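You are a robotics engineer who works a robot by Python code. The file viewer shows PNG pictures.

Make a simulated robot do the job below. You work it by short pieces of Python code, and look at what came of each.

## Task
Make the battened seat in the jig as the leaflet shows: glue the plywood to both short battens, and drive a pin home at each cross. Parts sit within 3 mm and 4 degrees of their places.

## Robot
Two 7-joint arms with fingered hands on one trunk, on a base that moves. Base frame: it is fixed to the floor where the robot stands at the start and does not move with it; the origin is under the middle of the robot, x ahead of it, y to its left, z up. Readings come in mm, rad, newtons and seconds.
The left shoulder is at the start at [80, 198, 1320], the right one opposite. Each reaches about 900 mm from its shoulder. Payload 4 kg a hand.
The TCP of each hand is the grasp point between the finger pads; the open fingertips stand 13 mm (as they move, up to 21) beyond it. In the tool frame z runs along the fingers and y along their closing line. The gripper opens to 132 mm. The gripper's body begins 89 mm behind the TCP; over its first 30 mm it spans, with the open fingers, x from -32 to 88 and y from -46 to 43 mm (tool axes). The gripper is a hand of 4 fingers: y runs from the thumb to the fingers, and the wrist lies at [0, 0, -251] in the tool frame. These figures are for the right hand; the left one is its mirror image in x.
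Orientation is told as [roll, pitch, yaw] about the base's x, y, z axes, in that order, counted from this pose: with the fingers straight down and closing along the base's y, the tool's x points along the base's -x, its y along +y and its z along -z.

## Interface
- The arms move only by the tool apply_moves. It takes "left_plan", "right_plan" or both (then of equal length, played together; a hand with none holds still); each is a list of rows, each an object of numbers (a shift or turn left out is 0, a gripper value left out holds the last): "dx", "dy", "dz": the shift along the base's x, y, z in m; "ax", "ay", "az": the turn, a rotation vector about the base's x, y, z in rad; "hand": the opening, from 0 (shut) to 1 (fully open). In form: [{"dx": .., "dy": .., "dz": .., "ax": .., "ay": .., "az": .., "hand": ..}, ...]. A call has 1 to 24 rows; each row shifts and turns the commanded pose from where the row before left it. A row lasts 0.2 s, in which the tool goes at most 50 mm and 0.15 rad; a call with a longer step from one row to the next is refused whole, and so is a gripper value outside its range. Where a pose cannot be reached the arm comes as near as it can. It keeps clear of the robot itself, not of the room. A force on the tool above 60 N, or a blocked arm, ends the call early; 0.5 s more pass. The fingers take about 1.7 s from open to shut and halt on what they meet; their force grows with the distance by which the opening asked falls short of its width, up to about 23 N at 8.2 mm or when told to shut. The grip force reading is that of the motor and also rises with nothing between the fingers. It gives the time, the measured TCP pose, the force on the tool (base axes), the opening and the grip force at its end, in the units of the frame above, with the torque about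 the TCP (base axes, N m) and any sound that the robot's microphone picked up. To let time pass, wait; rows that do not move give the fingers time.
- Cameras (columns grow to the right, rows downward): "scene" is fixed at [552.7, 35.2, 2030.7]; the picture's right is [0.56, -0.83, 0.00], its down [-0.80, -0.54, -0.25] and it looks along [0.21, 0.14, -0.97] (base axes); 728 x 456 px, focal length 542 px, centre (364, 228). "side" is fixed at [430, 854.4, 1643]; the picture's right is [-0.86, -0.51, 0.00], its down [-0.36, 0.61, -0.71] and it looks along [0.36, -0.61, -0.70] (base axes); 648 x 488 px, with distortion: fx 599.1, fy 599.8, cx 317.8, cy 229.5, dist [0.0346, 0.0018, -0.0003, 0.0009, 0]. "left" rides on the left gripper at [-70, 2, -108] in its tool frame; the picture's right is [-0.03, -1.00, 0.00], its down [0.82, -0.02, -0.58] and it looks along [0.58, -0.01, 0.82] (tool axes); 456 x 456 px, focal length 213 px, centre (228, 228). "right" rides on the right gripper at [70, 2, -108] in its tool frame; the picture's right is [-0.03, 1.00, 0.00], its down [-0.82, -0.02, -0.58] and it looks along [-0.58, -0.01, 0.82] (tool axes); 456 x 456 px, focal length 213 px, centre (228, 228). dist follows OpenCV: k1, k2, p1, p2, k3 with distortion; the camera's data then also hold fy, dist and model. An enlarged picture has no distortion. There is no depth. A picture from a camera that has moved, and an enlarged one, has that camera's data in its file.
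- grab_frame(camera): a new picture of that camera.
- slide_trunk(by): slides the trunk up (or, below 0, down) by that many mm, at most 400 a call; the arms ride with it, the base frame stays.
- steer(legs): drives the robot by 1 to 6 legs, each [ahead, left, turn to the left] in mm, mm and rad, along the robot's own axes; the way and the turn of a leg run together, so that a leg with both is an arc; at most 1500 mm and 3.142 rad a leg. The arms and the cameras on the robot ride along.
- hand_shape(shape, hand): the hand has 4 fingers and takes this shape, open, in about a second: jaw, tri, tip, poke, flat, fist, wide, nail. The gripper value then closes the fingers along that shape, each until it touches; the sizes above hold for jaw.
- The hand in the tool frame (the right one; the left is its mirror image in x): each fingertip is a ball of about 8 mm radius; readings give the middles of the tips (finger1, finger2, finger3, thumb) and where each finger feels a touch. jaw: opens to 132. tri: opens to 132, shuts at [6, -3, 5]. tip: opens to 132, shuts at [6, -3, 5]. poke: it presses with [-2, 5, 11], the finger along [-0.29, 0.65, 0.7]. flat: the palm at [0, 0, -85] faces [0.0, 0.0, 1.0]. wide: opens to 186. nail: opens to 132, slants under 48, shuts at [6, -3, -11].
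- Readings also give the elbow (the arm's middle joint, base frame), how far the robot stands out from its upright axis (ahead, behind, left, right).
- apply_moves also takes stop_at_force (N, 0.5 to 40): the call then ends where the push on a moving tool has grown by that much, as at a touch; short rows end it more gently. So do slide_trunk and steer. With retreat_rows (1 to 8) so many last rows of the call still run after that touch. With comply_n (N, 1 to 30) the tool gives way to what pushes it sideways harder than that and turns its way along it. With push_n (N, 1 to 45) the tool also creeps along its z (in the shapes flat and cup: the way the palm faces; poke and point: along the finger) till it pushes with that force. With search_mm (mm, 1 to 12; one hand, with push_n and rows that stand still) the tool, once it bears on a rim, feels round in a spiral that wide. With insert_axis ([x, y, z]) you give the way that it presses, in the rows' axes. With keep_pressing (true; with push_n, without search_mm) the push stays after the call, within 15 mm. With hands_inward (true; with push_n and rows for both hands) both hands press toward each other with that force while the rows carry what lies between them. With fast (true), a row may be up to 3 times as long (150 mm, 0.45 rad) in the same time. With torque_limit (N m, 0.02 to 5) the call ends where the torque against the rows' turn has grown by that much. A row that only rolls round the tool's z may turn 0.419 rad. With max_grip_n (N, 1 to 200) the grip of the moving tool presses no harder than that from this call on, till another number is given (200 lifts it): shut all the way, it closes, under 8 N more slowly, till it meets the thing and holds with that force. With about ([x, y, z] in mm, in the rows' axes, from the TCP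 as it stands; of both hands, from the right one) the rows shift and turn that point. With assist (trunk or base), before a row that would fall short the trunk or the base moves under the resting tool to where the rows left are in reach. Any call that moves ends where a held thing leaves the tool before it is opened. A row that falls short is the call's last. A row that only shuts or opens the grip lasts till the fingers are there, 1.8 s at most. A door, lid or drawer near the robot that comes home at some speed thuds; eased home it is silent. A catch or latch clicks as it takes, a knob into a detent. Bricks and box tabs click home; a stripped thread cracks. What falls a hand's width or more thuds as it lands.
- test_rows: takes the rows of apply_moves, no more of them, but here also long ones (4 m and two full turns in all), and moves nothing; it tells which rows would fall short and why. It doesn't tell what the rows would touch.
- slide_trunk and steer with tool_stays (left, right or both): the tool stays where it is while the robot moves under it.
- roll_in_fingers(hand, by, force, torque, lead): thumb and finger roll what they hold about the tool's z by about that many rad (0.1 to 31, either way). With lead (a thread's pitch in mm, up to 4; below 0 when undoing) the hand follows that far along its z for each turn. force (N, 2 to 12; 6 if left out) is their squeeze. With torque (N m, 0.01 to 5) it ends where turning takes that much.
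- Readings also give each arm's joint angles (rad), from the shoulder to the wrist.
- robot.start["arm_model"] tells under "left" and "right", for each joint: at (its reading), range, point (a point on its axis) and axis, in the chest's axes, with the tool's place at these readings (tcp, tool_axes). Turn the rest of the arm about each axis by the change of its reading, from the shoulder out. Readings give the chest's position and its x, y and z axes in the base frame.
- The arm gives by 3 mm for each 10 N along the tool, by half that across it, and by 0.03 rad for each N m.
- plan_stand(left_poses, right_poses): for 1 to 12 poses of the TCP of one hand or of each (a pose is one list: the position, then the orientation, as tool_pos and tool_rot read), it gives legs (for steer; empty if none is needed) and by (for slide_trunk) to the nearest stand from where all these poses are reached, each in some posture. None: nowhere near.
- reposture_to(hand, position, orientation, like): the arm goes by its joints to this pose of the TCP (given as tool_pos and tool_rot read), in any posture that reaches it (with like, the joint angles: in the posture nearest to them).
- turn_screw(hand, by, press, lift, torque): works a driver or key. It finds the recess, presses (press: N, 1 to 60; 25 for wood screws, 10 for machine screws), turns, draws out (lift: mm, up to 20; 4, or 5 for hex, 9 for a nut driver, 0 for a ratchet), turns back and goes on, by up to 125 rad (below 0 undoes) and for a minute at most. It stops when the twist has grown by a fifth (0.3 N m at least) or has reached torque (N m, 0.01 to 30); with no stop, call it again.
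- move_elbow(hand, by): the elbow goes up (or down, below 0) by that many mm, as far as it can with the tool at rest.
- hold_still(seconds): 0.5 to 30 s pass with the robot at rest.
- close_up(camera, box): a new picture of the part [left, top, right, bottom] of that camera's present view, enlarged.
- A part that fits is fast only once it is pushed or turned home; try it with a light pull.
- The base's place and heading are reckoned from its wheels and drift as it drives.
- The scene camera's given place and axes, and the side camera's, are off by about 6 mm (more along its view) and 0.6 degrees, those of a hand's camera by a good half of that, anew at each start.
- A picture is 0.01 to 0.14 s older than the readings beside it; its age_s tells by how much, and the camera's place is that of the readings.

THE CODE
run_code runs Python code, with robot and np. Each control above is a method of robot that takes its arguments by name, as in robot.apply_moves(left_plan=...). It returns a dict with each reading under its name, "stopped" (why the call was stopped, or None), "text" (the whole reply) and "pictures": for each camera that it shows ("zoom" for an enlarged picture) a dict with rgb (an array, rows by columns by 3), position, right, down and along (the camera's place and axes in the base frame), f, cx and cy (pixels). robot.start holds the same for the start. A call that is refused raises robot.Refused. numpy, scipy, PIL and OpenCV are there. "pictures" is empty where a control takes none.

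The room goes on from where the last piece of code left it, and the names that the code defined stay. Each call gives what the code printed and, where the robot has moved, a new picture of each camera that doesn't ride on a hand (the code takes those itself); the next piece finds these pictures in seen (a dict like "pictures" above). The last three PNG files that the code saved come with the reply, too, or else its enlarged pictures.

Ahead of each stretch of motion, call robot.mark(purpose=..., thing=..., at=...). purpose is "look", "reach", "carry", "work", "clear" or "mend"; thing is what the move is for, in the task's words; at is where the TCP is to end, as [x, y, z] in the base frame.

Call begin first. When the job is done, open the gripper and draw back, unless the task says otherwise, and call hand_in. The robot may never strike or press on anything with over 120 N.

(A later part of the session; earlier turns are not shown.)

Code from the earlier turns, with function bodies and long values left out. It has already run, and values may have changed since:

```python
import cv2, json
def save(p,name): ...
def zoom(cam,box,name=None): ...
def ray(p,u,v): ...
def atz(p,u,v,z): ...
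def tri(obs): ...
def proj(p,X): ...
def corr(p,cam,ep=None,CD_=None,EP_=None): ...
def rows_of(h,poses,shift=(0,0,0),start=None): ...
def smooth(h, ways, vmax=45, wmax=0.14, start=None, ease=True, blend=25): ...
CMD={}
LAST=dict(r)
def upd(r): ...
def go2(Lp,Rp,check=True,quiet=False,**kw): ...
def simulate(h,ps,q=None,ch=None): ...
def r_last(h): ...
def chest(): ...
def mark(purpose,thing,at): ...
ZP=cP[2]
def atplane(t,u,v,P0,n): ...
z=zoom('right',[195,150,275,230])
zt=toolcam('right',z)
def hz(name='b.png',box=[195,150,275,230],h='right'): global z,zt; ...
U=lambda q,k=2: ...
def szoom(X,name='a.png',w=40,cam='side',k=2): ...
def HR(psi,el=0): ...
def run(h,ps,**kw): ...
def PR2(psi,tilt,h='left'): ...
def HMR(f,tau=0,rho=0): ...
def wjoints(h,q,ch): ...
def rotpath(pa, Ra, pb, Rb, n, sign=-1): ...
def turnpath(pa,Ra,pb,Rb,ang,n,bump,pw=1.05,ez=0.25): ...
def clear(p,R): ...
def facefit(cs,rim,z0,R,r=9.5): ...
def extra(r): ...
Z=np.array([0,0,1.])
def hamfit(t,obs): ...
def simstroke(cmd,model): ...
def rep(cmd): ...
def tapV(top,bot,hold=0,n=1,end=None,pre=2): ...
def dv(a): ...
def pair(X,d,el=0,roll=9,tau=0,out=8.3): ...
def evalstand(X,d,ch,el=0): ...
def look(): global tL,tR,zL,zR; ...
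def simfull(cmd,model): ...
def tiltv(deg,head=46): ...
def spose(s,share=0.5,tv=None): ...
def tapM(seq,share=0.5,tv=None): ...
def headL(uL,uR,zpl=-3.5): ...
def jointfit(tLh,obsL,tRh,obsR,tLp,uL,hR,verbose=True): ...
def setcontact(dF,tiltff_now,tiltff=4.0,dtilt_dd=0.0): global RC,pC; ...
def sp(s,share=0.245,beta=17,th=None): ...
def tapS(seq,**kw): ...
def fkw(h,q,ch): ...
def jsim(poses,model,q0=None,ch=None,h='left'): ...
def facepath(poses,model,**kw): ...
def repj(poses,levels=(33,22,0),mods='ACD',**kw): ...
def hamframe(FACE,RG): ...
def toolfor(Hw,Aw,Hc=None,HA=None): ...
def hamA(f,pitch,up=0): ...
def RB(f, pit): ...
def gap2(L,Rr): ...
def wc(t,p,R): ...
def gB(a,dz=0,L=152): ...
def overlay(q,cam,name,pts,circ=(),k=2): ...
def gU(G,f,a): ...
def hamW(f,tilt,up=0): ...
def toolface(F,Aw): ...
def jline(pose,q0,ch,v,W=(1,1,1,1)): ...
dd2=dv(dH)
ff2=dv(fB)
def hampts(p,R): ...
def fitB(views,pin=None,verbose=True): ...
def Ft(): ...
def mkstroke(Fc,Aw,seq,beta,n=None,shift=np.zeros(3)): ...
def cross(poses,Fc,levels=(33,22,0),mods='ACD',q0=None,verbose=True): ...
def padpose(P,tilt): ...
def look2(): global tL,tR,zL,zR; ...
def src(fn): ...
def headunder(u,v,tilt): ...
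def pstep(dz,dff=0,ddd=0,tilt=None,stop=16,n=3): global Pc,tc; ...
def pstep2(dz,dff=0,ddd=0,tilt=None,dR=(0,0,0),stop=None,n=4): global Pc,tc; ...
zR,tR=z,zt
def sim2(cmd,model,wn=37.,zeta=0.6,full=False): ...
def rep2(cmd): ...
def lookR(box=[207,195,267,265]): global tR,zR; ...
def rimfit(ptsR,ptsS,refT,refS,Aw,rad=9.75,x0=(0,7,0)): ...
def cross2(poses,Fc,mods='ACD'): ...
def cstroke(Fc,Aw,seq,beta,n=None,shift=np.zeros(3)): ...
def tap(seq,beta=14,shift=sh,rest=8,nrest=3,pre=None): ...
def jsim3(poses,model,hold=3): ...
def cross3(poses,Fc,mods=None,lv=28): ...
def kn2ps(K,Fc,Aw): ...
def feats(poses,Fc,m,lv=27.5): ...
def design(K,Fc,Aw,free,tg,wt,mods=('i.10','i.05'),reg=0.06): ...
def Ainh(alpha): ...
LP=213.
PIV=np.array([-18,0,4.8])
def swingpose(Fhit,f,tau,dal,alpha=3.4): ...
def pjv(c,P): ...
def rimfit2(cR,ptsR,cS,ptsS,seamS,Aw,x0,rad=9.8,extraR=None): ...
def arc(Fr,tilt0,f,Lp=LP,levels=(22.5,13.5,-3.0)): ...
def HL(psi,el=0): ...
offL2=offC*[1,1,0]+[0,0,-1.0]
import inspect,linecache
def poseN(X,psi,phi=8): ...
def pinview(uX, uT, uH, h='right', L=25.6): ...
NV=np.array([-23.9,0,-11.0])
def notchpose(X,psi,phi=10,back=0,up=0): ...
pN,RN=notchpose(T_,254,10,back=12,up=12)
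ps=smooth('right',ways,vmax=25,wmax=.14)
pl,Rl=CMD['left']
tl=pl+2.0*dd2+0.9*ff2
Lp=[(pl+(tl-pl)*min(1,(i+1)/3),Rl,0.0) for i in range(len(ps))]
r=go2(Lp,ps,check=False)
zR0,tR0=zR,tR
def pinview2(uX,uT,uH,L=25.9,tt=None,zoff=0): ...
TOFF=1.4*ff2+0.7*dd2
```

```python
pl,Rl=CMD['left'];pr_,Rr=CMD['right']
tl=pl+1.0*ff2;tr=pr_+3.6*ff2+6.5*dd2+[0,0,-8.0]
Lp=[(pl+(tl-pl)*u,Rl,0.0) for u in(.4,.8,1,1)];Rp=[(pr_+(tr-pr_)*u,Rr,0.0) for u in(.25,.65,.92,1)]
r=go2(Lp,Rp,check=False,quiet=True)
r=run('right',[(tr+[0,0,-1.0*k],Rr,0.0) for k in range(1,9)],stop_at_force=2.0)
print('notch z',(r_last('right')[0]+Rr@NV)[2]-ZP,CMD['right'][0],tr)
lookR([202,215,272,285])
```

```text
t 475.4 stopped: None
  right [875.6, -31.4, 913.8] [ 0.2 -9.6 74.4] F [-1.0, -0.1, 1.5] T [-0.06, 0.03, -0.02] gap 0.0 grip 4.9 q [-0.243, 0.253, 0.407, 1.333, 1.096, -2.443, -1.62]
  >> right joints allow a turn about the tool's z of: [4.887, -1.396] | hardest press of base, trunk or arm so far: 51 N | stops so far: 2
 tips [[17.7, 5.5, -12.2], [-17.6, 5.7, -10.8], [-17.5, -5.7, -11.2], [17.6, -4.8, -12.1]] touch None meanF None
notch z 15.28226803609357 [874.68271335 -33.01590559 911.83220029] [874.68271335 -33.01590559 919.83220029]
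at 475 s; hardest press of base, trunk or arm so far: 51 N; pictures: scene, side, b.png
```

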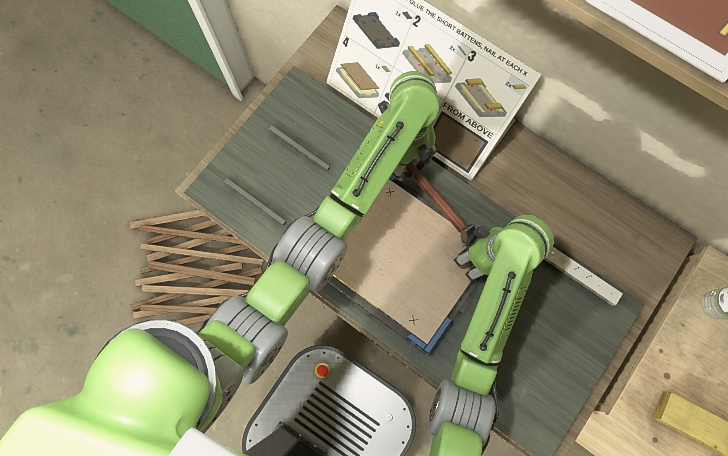

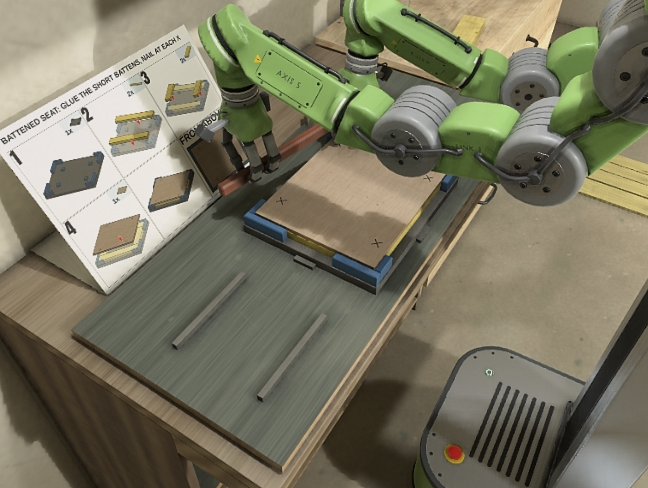

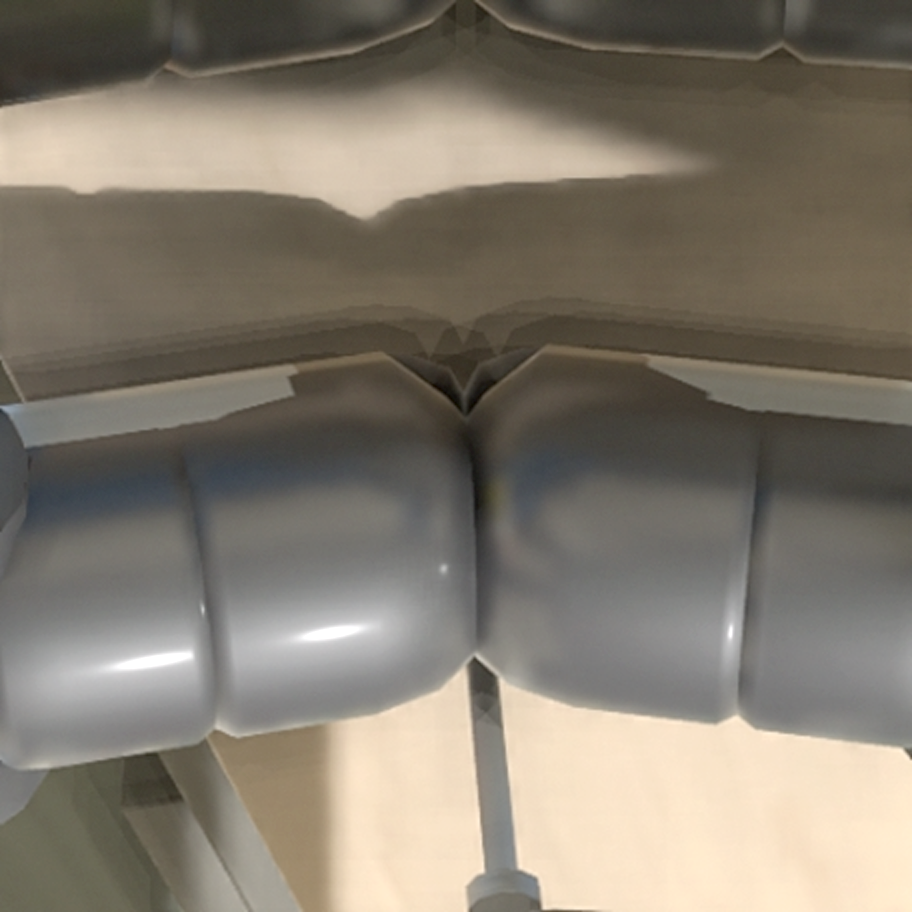

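```python
lookR([207,245,277,315]);print(LAST['right_contact_force'],LAST['left_contact_force'],LAST['left_torque'])
zs=szoom(np.array([878,-15,960.]),'a.png',w=70,cam='scene')
```

```text
[-1.0, -0.1, 1.5] [0.7, 0.3, -0.3] [0.04, -0.01, -0.02]
at 475 s; hardest press of base, trunk or arm so far: 51 N; pictures: b.png, a.png
```

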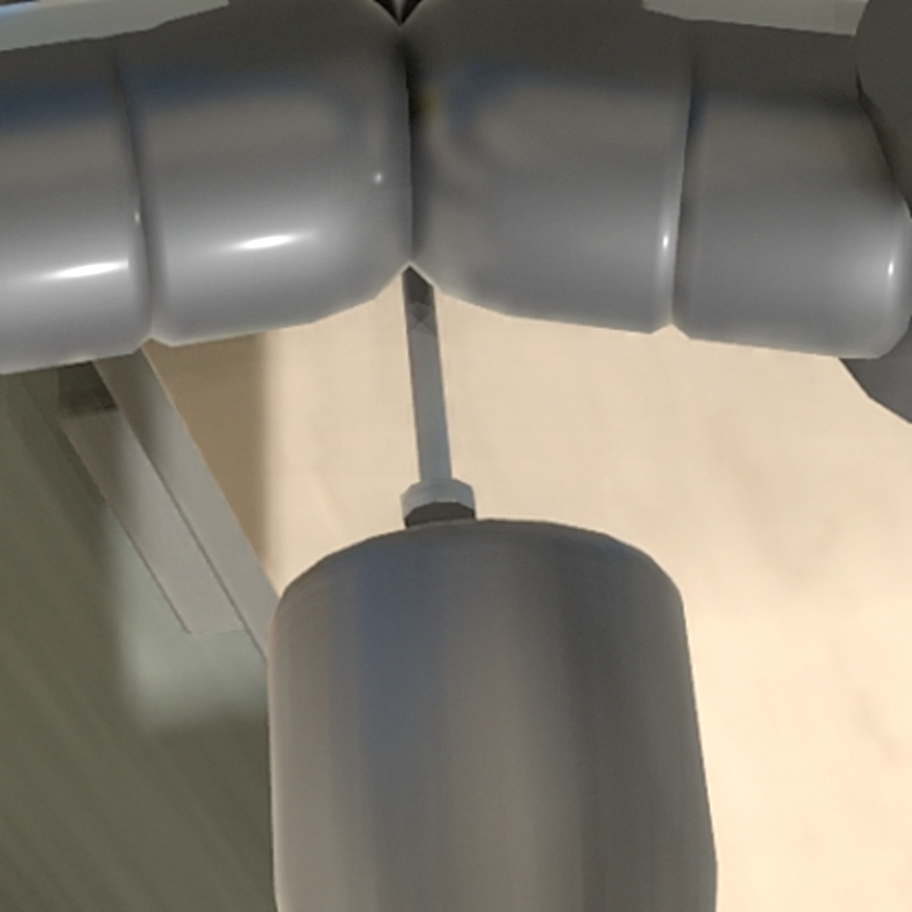

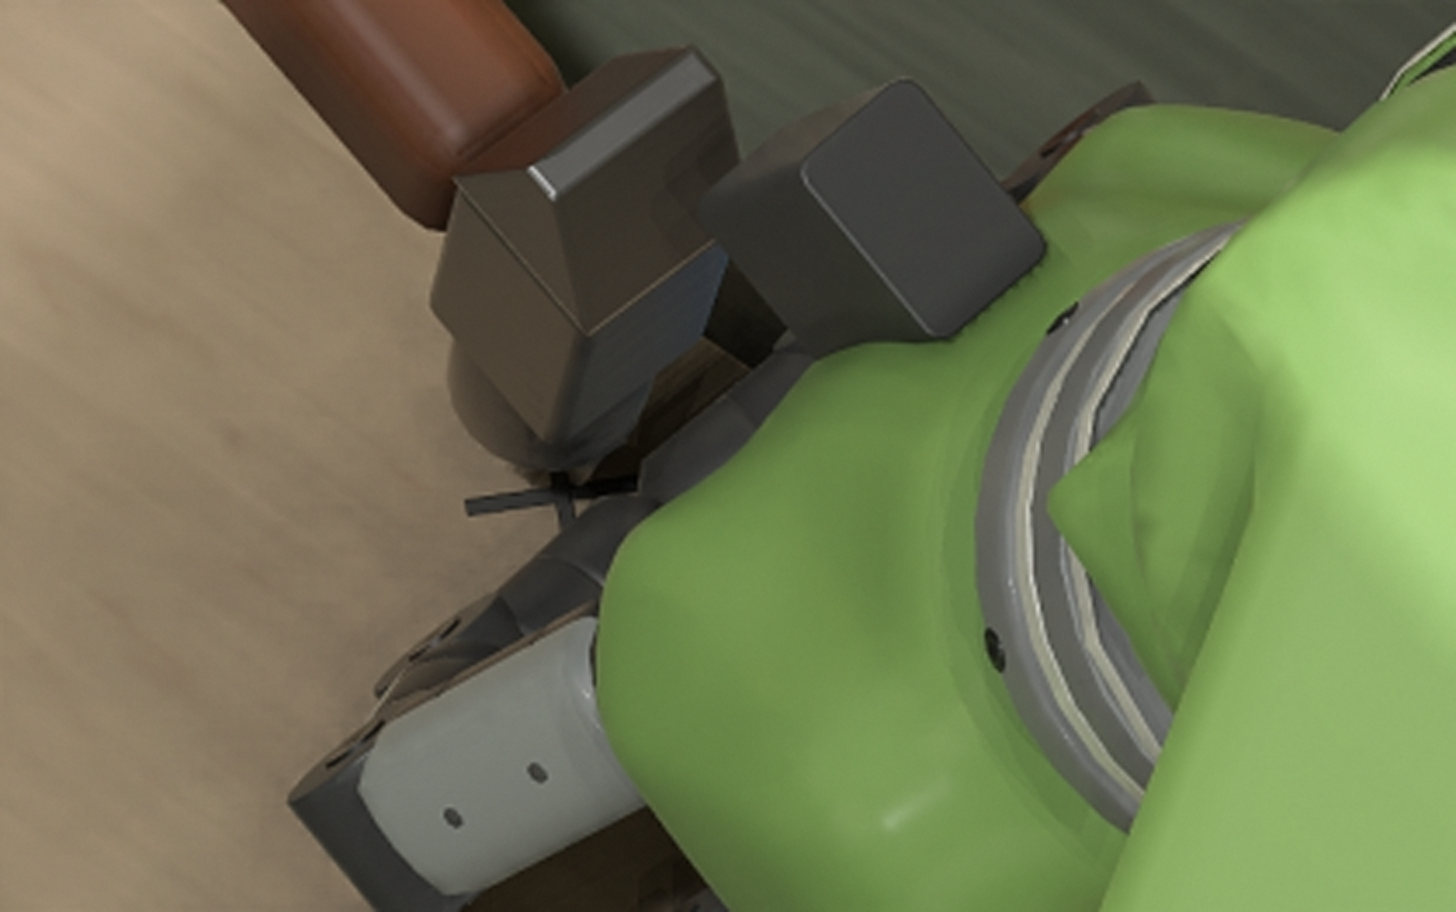

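```python
zsc=zs
zsd=szoom(np.array([880,-15,1030.]),'a.png',w=80,cam='side')
print(np.array(proj(corr(zsd,'side'),np.array([880,-15,1030.])))*2)
X_,T_,H_=pinview2((438,515),(438,515),(438,515))
```

```text
[648.19753224 486.13945609]
cross [890.1  37.4 913.5] tip-cross [0. 0.] head-tip [  0.05 -45.17] lean [  0.1 -99.9] notch-tip [  1.59 -52.36  15.28]
at 475 s; hardest press of base, trunk or arm so far: 51 N; pictures: a.png
```

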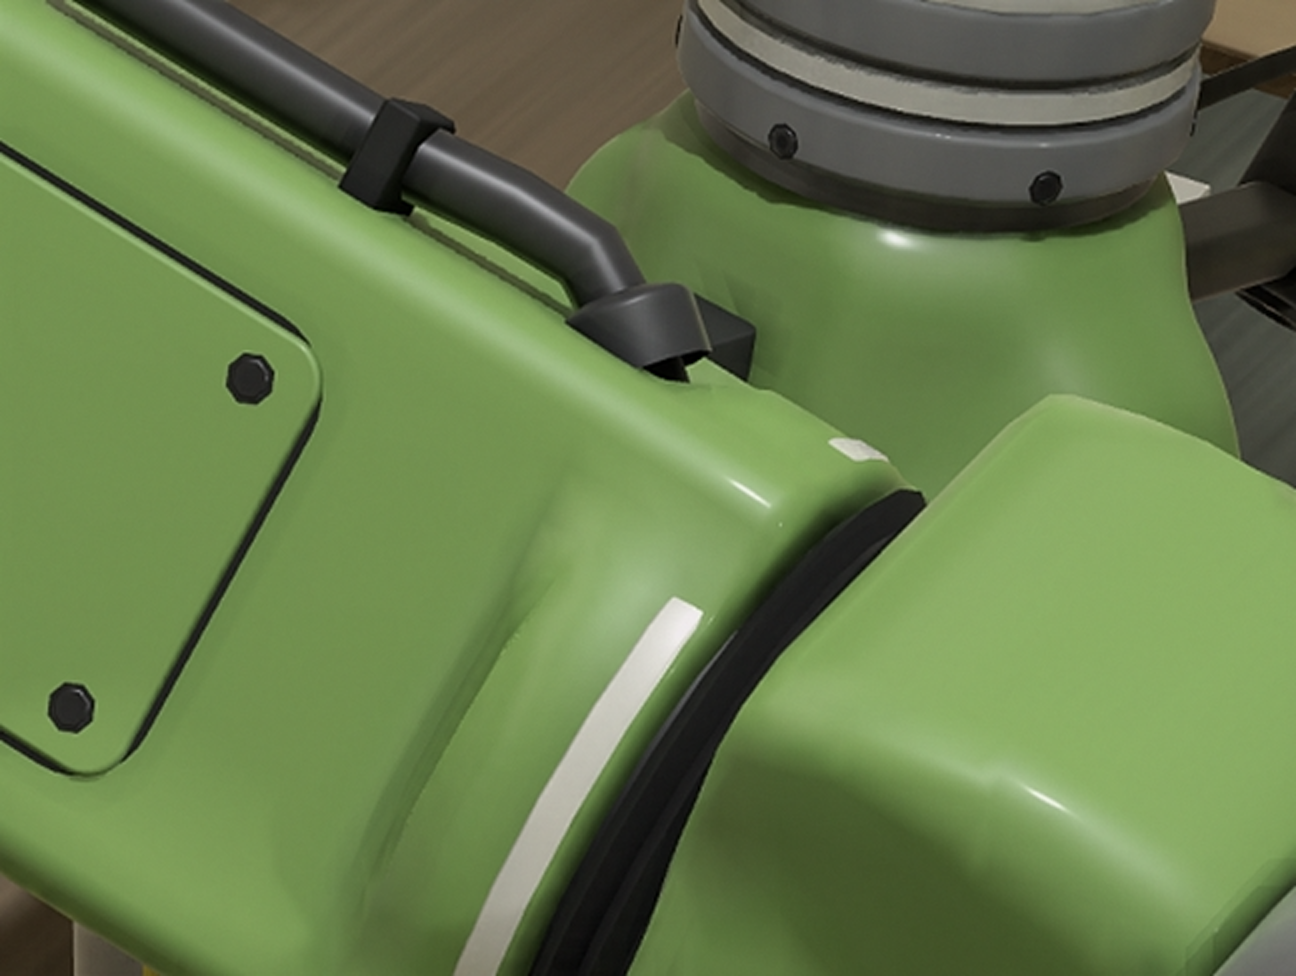

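```python
c1=corr(zsc,'scene');c2=corr(zsd,'side');pr_,Rr=CMD['right'];prr=r_last('right')[0]
def tt_(a,b):
    P,e_=tri([(c1,a[0]/2,a[1]/2),(c2,b[0]/2,b[1]/2)]);return Rr.T@(P-prr),e_
for n,a,b in(('screw1',(993,648),(1045,187)),('screw2',(1062,318),(783,140)),('blk',(940,340),(752,328))):
    print(n,*[np.round(v,1) for v in tt_(a,b)])
zb=tt_((940,340),(752,328))[0][2]
for uv in((905,80),(1047,245),(940,340),(803,175)):
    print(uv,(Rr.T@(atplane(c1,uv[0]/2,uv[1]/2,prr+Rr@[0,0,zb],Rr[:,2])-prr)).round(1))
print('cross scene',(Rr.T@(atz(c1,562/2,494/2,ZP)-prr)).round(1),atz(c1,562/2,494/2,ZP).round(1))
for zz in(1015,1020,1025): print('pein',zz,(Rr.T@(atz(c1,625/2,122/2,zz)-prr)).round(1),atz(c1,625/2,122/2,zz).round(1))
c=wc(tR,prr,Rr);n=prr+Rr@NV;B=np.array([ff2,dd2,Z])
for zo in(0,1.5):
    H=atz(c,439/2,521/2,ZP+26.2-zo);print('head-notch',(B@(H-n)).round(2),H.round(1))
```

```text
screw1 [ -15.2   27.6 -153.7] [0.1 0.1]
screw2 [ -33.3    3.7 -153.5] [0.1 0.1]
blk [ -35.9    6.3 -132.4] [0.2 0.2]
(905, 80) [ -55.6   -6.3 -132.4]
(1047, 245) [ -36.1   -6.9 -132.4]
(940, 340) [ -35.8    6.5 -132.4]
(803, 175) [ -55.     6.7 -132.4]
cross scene [-29.5   2.    5.5] [879.3  -5.2 913.5]
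pein 1015 [-64.6   3.2 -91.4] [ 883.    12.1 1015. ]
pein 1020 [-65.1   4.8 -96.4] [ 881.4   12.2 1020. ]
pein 1025 [ -65.6    6.4 -101.3] [ 879.8   12.3 1025. ]
head-notch [-1.57  7.2  10.92] [879.2  -6.5 939.7]
head-notch [-1.58  9.83  9.42] [879.8  -3.9 938.2]
at 475 s; hardest press of base, trunk or arm so far: 51 N; pictures: none, as the robot has not moved
```

```python
def gcrop(box=[207,245,277,315],h='right'):
    q=zoom(h,box);return cv2.cvtColor(U(q),cv2.COLOR_RGB2GRAY).astype(np.float32)
def tmatch(im,tpl):
    m=cv2.matchTemplate(im,tpl,cv2.TM_CCOEFF_NORMED);_,v,_,(x,y)=cv2.minMaxLoc(m)
    def sub(a,b,c): return 0.5*(a-c)/(a-2*b+c) if (a-2*b+c)!=0 else 0
    return np.array([x+sub(*m[y,x-1:x+2]),y+sub(*m[y-1:y+2,x])]),v
g0=gcrop();TP=g0[460:520,392:486].copy();o0=np.array([439-392,521-460])
pr_,Rr=CMD['right'];base_=pr_+[0,0,1.0]-0.4*ff2
mark('reach','pin',base_+7*dd2)
def adv(d,n=2):
    p0=CMD['right'][0];tg=base_+d*dd2
    rows=rows_of('right',[(p0+(tg-p0)*min(1,(k+1)/n),Rr,0.0) for k in range(n+1)]);r=robot.apply_moves(right_plan=rows);upd(r);CMD['right']=(tg,Rr)
    uv,v=tmatch(gcrop(),TP);print(d,'head',(uv+o0).round(1),round(v,2),'read',r_last('right')[0].round(1),'F',r['right_contact_force'],'L',r['left_contact_force'],'touch',r.get('right_touch'));return uv+o0
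adv(5.0,3);adv(6.0,1)
lookR([207,245,277,315])
```

```text
5.0 head [428.8 469.4] 0.99 read [874.2 -29.8 913.9] F [0.7, -1.0, 2.8] L [-0.3, -0.2, -0.3] touch None
6.0 head [560.9 590.6] 0.8 read [874.5 -28.3 913.3] F [-0.6, -1.9, 3.2] L [1.3, 1.4, -1.7] touch None
at 477 s; hardest press of base, trunk or arm so far: 51 N; pictures: scene, side, b.png
```

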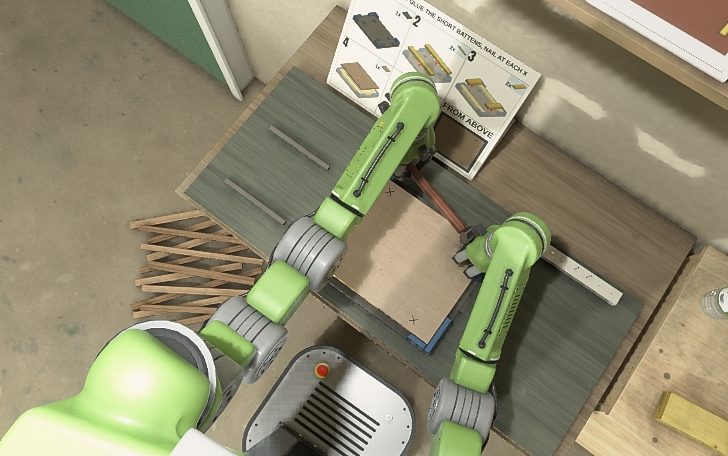

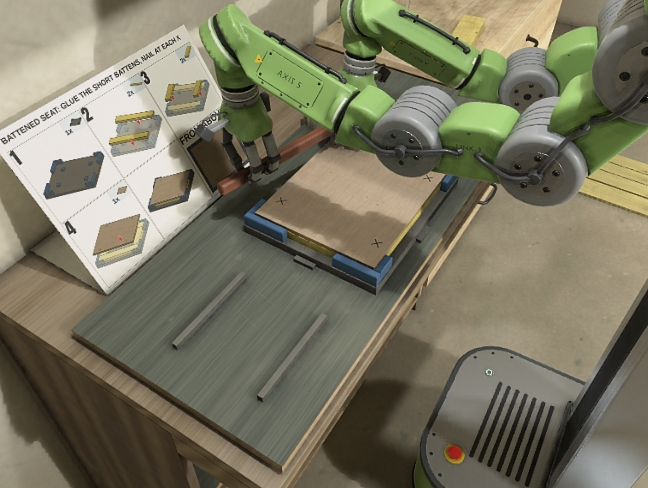

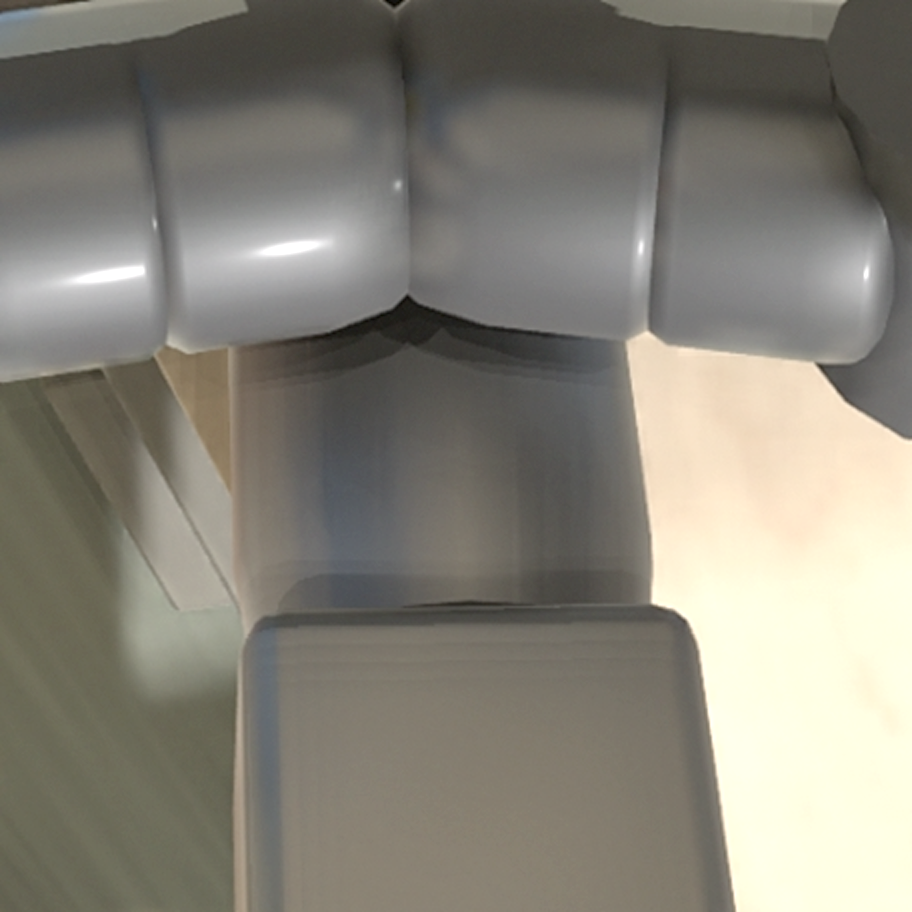

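```python
hz('b.png',[150,150,330,340],'right');save(np.clip((U(z)/255.)**0.7*255*1.15,0,255).astype(np.uint8),'b.png')
zs=szoom(np.array([875,0,915.]),'a.png',w=100,cam='scene')
zs2=szoom(np.array([850,40,915.]),'c.png',w=160,cam='side')
print(LAST['right_fingertips'])
```

```text
[[17.7, 5.5, -12.2], [-17.6, 4.9, -11.0], [-18.0, -5.3, -11.8], [17.6, -4.8, -12.1]]
at 477 s; hardest press of base, trunk or arm so far: 51 N; pictures: b.png, a.png, c.png
```

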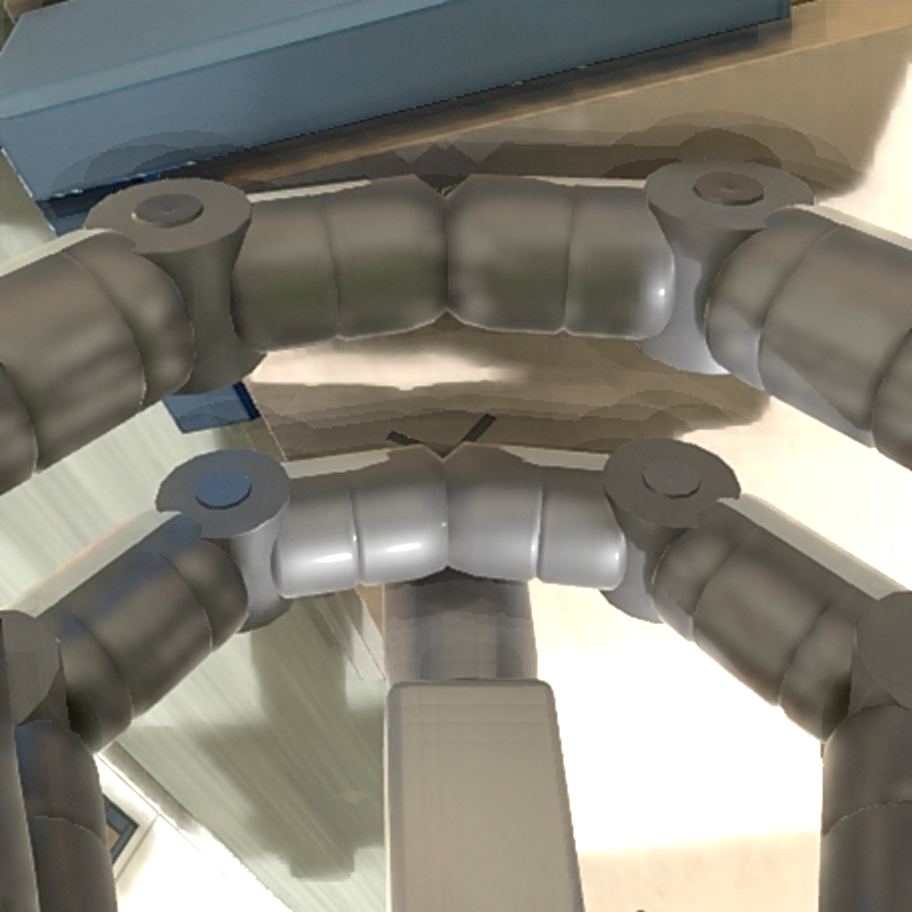

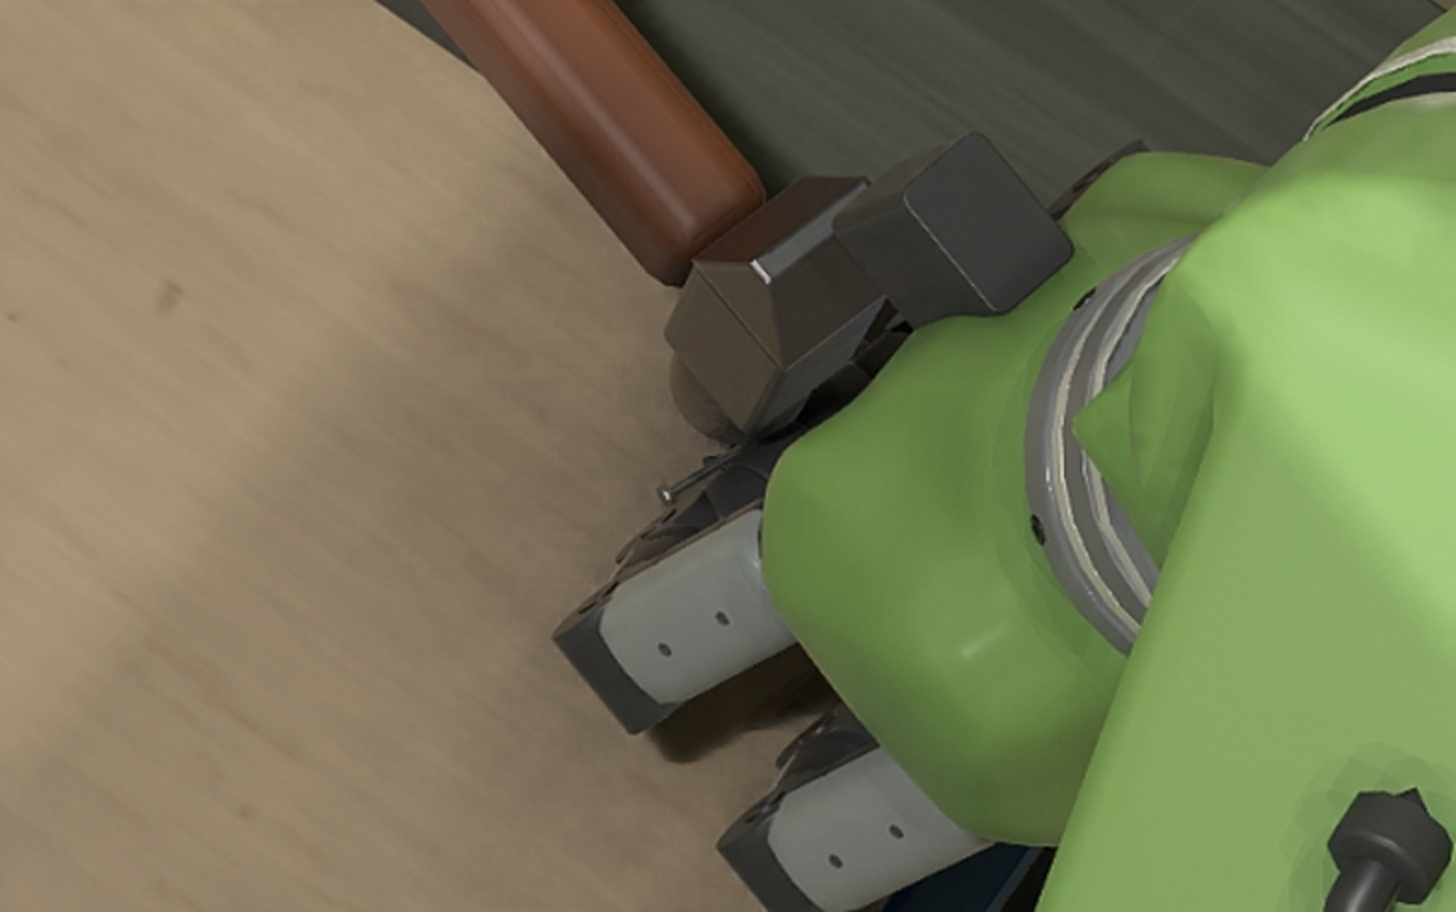

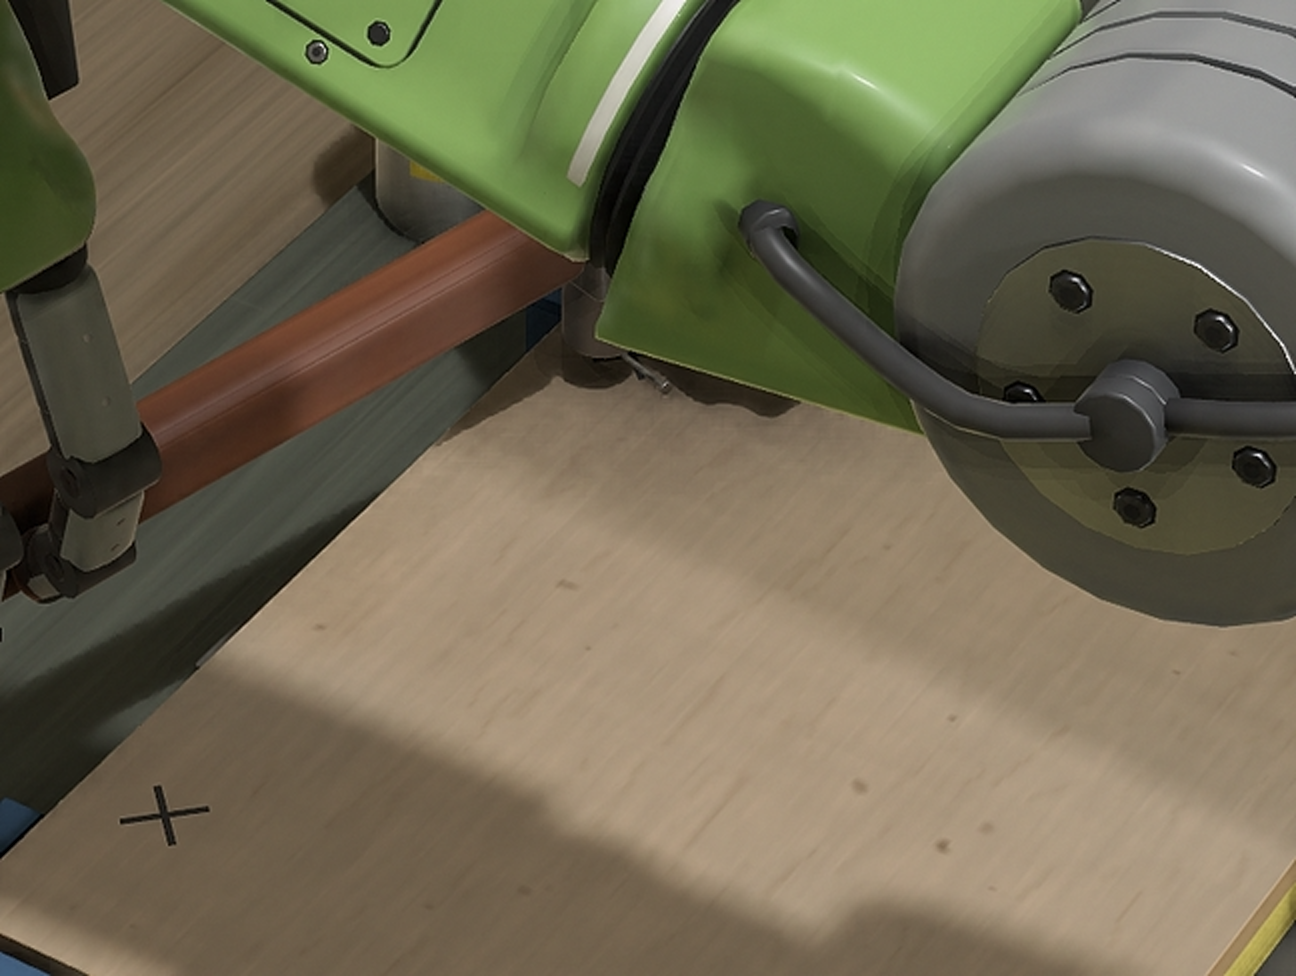

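```python
pl,Rl=CMD['left']
mark('mend','hammer',pl+[0,0,46])
r=run('left',[(pl+1.5*dd2*min(1,k/2)+[0,0,4.6*k],Rl,0.0) for k in range(1,11)]+[(pl+1.5*dd2+[0,0,46],Rl,0.0)]*2,stop_at_force=3.0)
print(r['right_contact_force'],r.get('right_mean force'))
zs=szoom(np.array([875,0,935.]),'a.png',w=100,cam='scene')
hz('b.png',[150,190,330,380],'right');save(np.clip((U(z)/255.)**0.7*255*1.15,0,255).astype(np.uint8),'b.png')
```

```text
t 479.7 stopped: None
  left [948.7, 193.4, 1008.9] [ 0.1  3.4 70.8] F [0.0, -0.3, -3.1] T [0.37, -0.14, 0.01] gap 15.9 grip 23.0 q [-0.009, 0.45, 0.874, 0.609, 1.079, -2.545, -2.435]
  >> left joints allow a turn about the tool's z of: [0.698, -5.585] | hardest press of base, trunk or arm so far: 51 N | stops so far: 2
 tips [[-18.3, 13.9, 4.1], [18.0, 14.8, 5.6], [19.2, -12.8, 4.8], [-17.8, -13.0, 3.2]] touch [[-18.2, 10.4, 3.9], [17.9, 10.0, 4.9], [19.1, -8.4, 5.1], [-18.1, -8.1, 4.2]] meanF [0.1, -0.18, -2.98]
[0.1, -1.0, 1.9] [-0.46, -0.68, 2.44]
at 480 s; hardest press of base, trunk or arm so far: 51 N; pictures: scene, side, a.png, b.png
```

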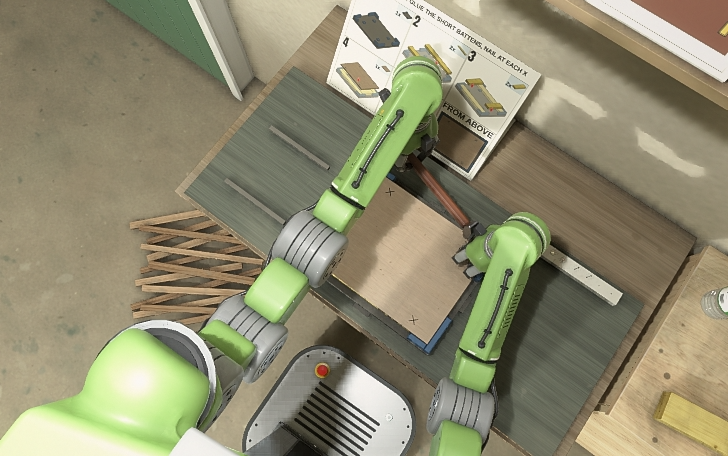

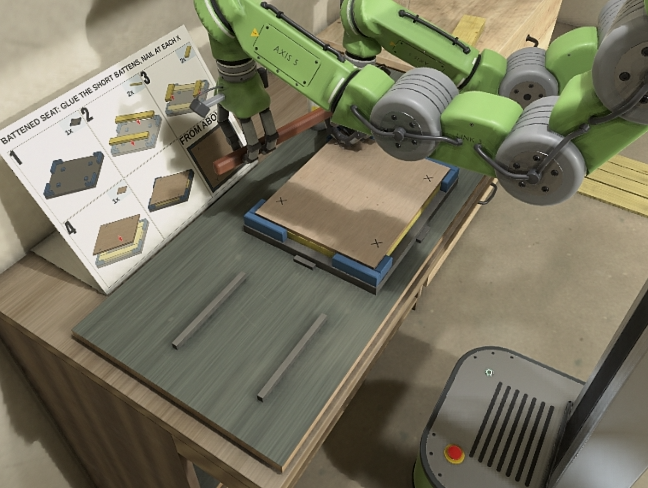

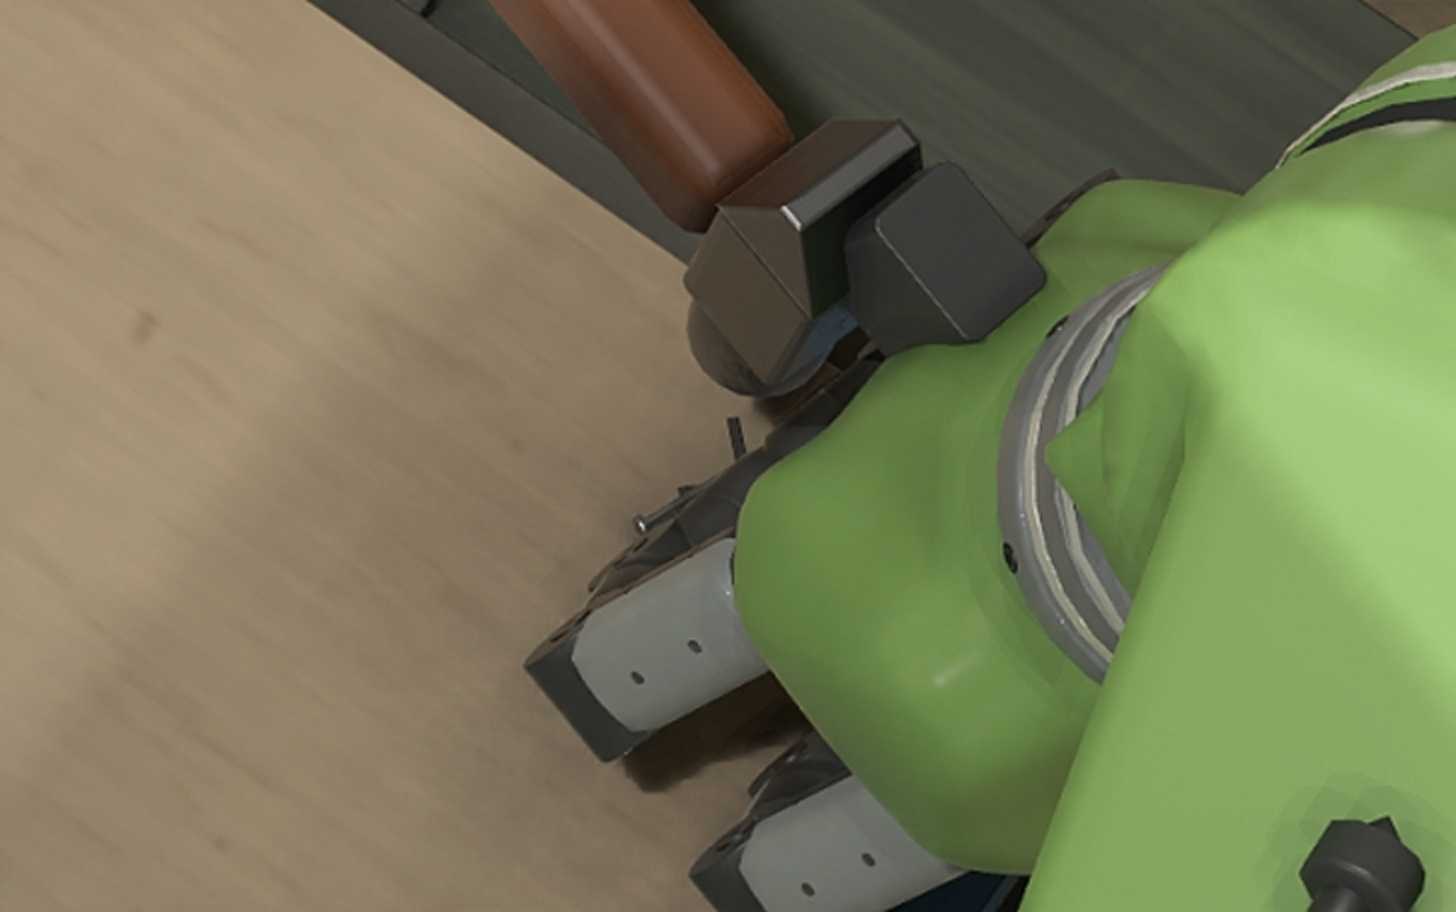

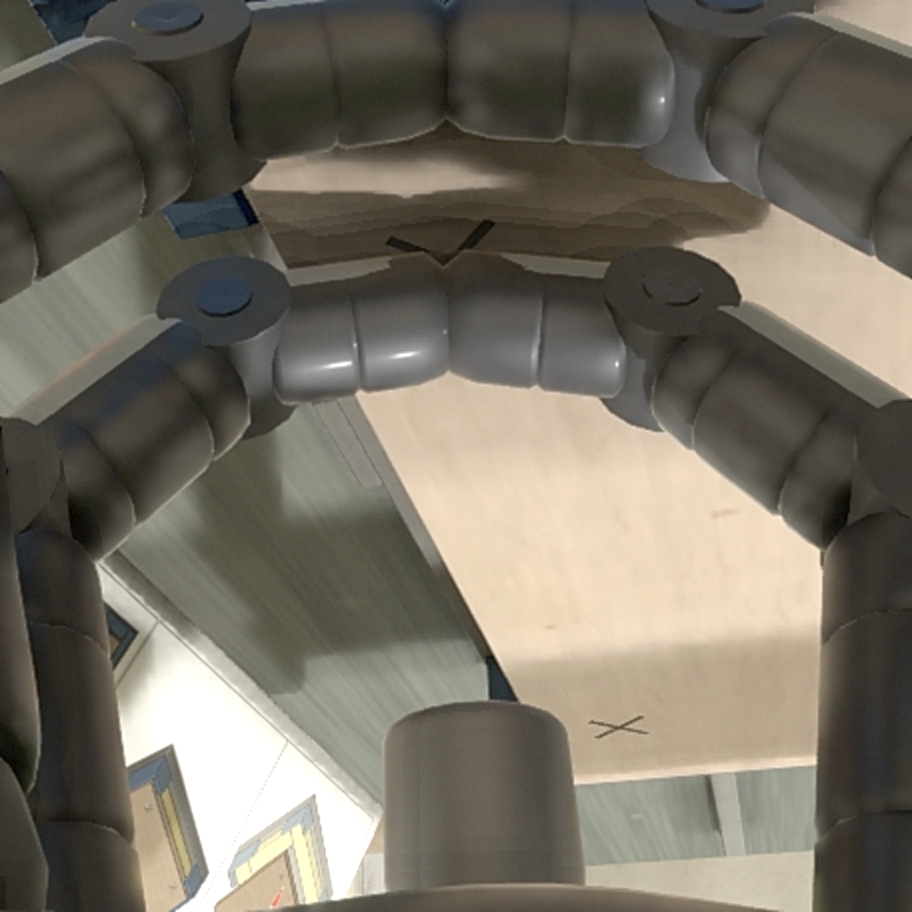

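```python
c1=corr(zs,'scene');Hd=atz(c1,640/2,524/2,ZP+1.7);Sh=atz(c1,678/2,502/2,ZP+1.2);u_=(Hd-Sh)*[1,1,0];u_/=np.linalg.norm(u_)
hd_=np.degrees(np.arctan2(u_[1],u_[0]));print('head',Hd.round(1),'heading of head',hd_)
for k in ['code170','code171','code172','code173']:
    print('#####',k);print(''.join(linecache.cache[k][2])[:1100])
HA=Ainh(-1.1);Hc=PIV+LP*HA[:,0];pl,Rl=CMD['left'];print('face by model',(pl+Rl@Ft()-offL2).round(1))
c=wc(zt,r_last('right')[0],CMD['right'][1]);o,d=ray(c,487/2,702/2);print([ (o+d*(zz-o[2])/d[2]).round(1) for zz in(968,971,974)])
print('pein',[atz(c1,848/2,168/2,zz).round(1) for zz in (1048,1052)])
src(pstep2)
```

```text
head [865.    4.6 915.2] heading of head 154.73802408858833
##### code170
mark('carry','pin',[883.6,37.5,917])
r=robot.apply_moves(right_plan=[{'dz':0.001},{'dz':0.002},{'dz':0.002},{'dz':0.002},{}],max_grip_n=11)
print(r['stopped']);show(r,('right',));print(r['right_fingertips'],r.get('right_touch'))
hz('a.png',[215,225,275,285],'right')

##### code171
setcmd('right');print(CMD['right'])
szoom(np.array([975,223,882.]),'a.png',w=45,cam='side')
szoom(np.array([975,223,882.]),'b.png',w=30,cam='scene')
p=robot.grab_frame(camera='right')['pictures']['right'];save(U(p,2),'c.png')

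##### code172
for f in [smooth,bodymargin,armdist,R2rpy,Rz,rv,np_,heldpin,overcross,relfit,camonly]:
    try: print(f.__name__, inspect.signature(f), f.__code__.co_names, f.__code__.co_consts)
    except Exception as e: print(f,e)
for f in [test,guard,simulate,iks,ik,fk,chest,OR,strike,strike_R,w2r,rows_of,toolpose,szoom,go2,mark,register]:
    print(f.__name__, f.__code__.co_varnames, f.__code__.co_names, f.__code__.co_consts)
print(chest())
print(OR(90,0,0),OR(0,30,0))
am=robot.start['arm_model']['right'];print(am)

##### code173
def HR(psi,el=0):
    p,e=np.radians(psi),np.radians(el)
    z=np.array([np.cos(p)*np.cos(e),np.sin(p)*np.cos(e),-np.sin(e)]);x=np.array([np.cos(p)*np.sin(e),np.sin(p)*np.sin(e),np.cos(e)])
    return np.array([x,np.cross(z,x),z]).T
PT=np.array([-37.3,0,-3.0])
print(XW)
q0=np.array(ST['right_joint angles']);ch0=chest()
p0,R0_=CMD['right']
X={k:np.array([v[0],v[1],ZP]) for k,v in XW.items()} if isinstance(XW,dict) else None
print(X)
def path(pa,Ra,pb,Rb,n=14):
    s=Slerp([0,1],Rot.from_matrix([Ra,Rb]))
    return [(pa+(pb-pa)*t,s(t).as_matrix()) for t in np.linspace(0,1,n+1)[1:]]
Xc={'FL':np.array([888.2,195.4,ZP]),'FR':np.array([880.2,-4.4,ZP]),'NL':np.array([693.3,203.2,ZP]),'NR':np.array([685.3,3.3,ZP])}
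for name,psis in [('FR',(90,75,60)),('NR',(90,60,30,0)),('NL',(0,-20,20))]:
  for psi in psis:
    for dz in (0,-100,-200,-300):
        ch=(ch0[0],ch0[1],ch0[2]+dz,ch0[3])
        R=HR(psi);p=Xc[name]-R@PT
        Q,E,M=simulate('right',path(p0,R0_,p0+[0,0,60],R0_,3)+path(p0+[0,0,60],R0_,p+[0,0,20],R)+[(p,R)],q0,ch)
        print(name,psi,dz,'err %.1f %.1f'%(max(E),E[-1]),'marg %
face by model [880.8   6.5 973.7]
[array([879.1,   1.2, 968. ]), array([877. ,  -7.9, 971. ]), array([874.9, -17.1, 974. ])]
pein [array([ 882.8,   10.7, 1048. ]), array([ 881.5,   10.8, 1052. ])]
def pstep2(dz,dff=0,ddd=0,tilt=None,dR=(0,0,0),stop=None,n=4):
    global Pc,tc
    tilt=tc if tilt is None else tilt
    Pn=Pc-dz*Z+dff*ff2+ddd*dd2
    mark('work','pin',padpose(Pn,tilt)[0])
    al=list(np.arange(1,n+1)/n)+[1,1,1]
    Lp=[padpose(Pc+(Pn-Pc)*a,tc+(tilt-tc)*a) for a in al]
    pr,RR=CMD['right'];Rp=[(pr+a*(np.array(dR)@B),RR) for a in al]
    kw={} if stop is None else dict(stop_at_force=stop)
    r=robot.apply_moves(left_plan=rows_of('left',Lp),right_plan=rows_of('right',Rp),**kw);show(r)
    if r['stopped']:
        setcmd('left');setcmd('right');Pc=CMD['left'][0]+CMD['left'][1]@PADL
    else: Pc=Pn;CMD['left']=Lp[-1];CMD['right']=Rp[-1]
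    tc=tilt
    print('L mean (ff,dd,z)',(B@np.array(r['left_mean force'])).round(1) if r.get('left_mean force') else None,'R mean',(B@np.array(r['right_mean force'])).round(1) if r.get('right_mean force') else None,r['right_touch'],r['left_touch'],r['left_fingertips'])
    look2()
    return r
at 480 s; hardest press of base, trunk or arm so far: 51 N; pictures: none, as the robot has not moved
```

```python
HA=Ainh(-2.0);Hc=PIV+LP*HA[:,0];pl,Rl=CMD['left'];offL2=np.array([6.5,-2.0,-1.0])
FS=np.array([963,95,870.5+1.1])+offL2
ways=[(pl+16*dd2+[4,0,0],Rl,None,9),toolface(np.array([925,60,955.])+offL2,hamW(260,0,-4))+(None,20),toolface(np.array([961,93,920.])+offL2,hamW(269,0,-4))+(None,20),toolface(FS+[0,0,9],hamW(270,0,-3.8))+(None,14)]
Lp=smooth('left',ways,wmax=.08);Q,E,M=simulate('left',Lp);print(len(Lp),Q[-1].round(2),E.max().round(1),M.min().round())
for a,b,_ in Lp[::2]: print((a+b@Ft()-offL2).round(),(a+b@(Hc+HA@[-267,0,-10])-offL2).round(),(a+b@[-18,27,-12]-offL2).round(),(a+b@[-18,-68,-45]-offL2).round())
pr_,Rr=CMD['right'];Rk=HR(hd_,90);pk=Hd+5.5*u_;pk[2]=ZP+1.6
Rp=smooth('right',[(pr_+[0,-3,16],Rr,0.0,8),(np.array([866,-14,940.]),HR(205,94),0.09),(pk+[0,0,12],Rk,0.09)],vmax=20)
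Rp=[(pr_,Rr,0.0)]*2+Rp
Q,E,M=simulate('right',Rp);print(len(Rp),Q[-1].round(2),E.max().round(1),M.min().round())
mark('mend','pin',pk+[0,0,12])
r=go2(Lp,Rp,max_grip_n=200) if False else go2(Lp,Rp)
lookR([177,180,297,300])
zs=szoom(np.array([963,130,890.]),'a.png',w=120,cam='side')
```

```text
11 [ 0.19  0.67  0.4   0.6   0.81 -2.09 -2.61] 0.0 205.0
[882.  11. 970.] [969. 265. 990.] [ 926.  224. 1019.] [1017.  195. 1052.]
[895.  30. 967.] [974. 286. 985.] [ 933.  244. 1014.] [1025.  219. 1047.]
[924.  58. 955.] [972. 322. 966.] [936. 276. 997.] [1030.  263. 1030.]
[952.  84. 929.] [967. 352. 940.] [937. 302. 970.] [1032.  300. 1003.]
[962.  94. 901.] [964. 362. 913.] [937. 311. 943.] [1032.  314.  976.]
[963.  95. 881.] [963. 363. 892.] [936. 312. 923.] [1031.  315.  956.]
18 [-0.41  0.22  0.72  0.96  0.95 -2.46  0.24] 0.0 140.0
t 484.5 stopped: None
  left [965.4, 293.1, 914.3] [ 0.2  6.1 89.9] F [-0.3, 1.2, -2.1] T [0.42, 0.0, 0.01] gap 15.8 grip 22.9 q [0.188, 0.593, 0.511, 0.6, 0.841, -2.136, -2.585]
  right [862.3, 10.1, 928.0] [ -0.2   0.3 -24.8] F [0.1, 0.0, -0.2] T [0.0, 0.01, -0.01] gap 10.7 grip 0.1 q [-0.405, 0.194, 0.78, 0.934, 0.958, -2.464, 0.229]
  >> left joints allow a turn about the tool's z of: [0.349, -5.76] | right joints allow a turn about the tool's z of: [2.967, -3.491] | hardest press of base, trunk or arm so far: 51 N | stops so far: 2
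   left read-cmd [-7.2 -0.7  2.7] meanF None touch [[-18.6, 10.1, 3.6], [18.6, 9.5, 5.1], [17.8, -7.8, 5.1], [-17.8, -8.4, 4.6]]
   right read-cmd [-0.5 -0.1  0.9] meanF None touch None
at 484 s; hardest press of base, trunk or arm so far: 51 N; pictures: scene, side, b.png, a.png
```

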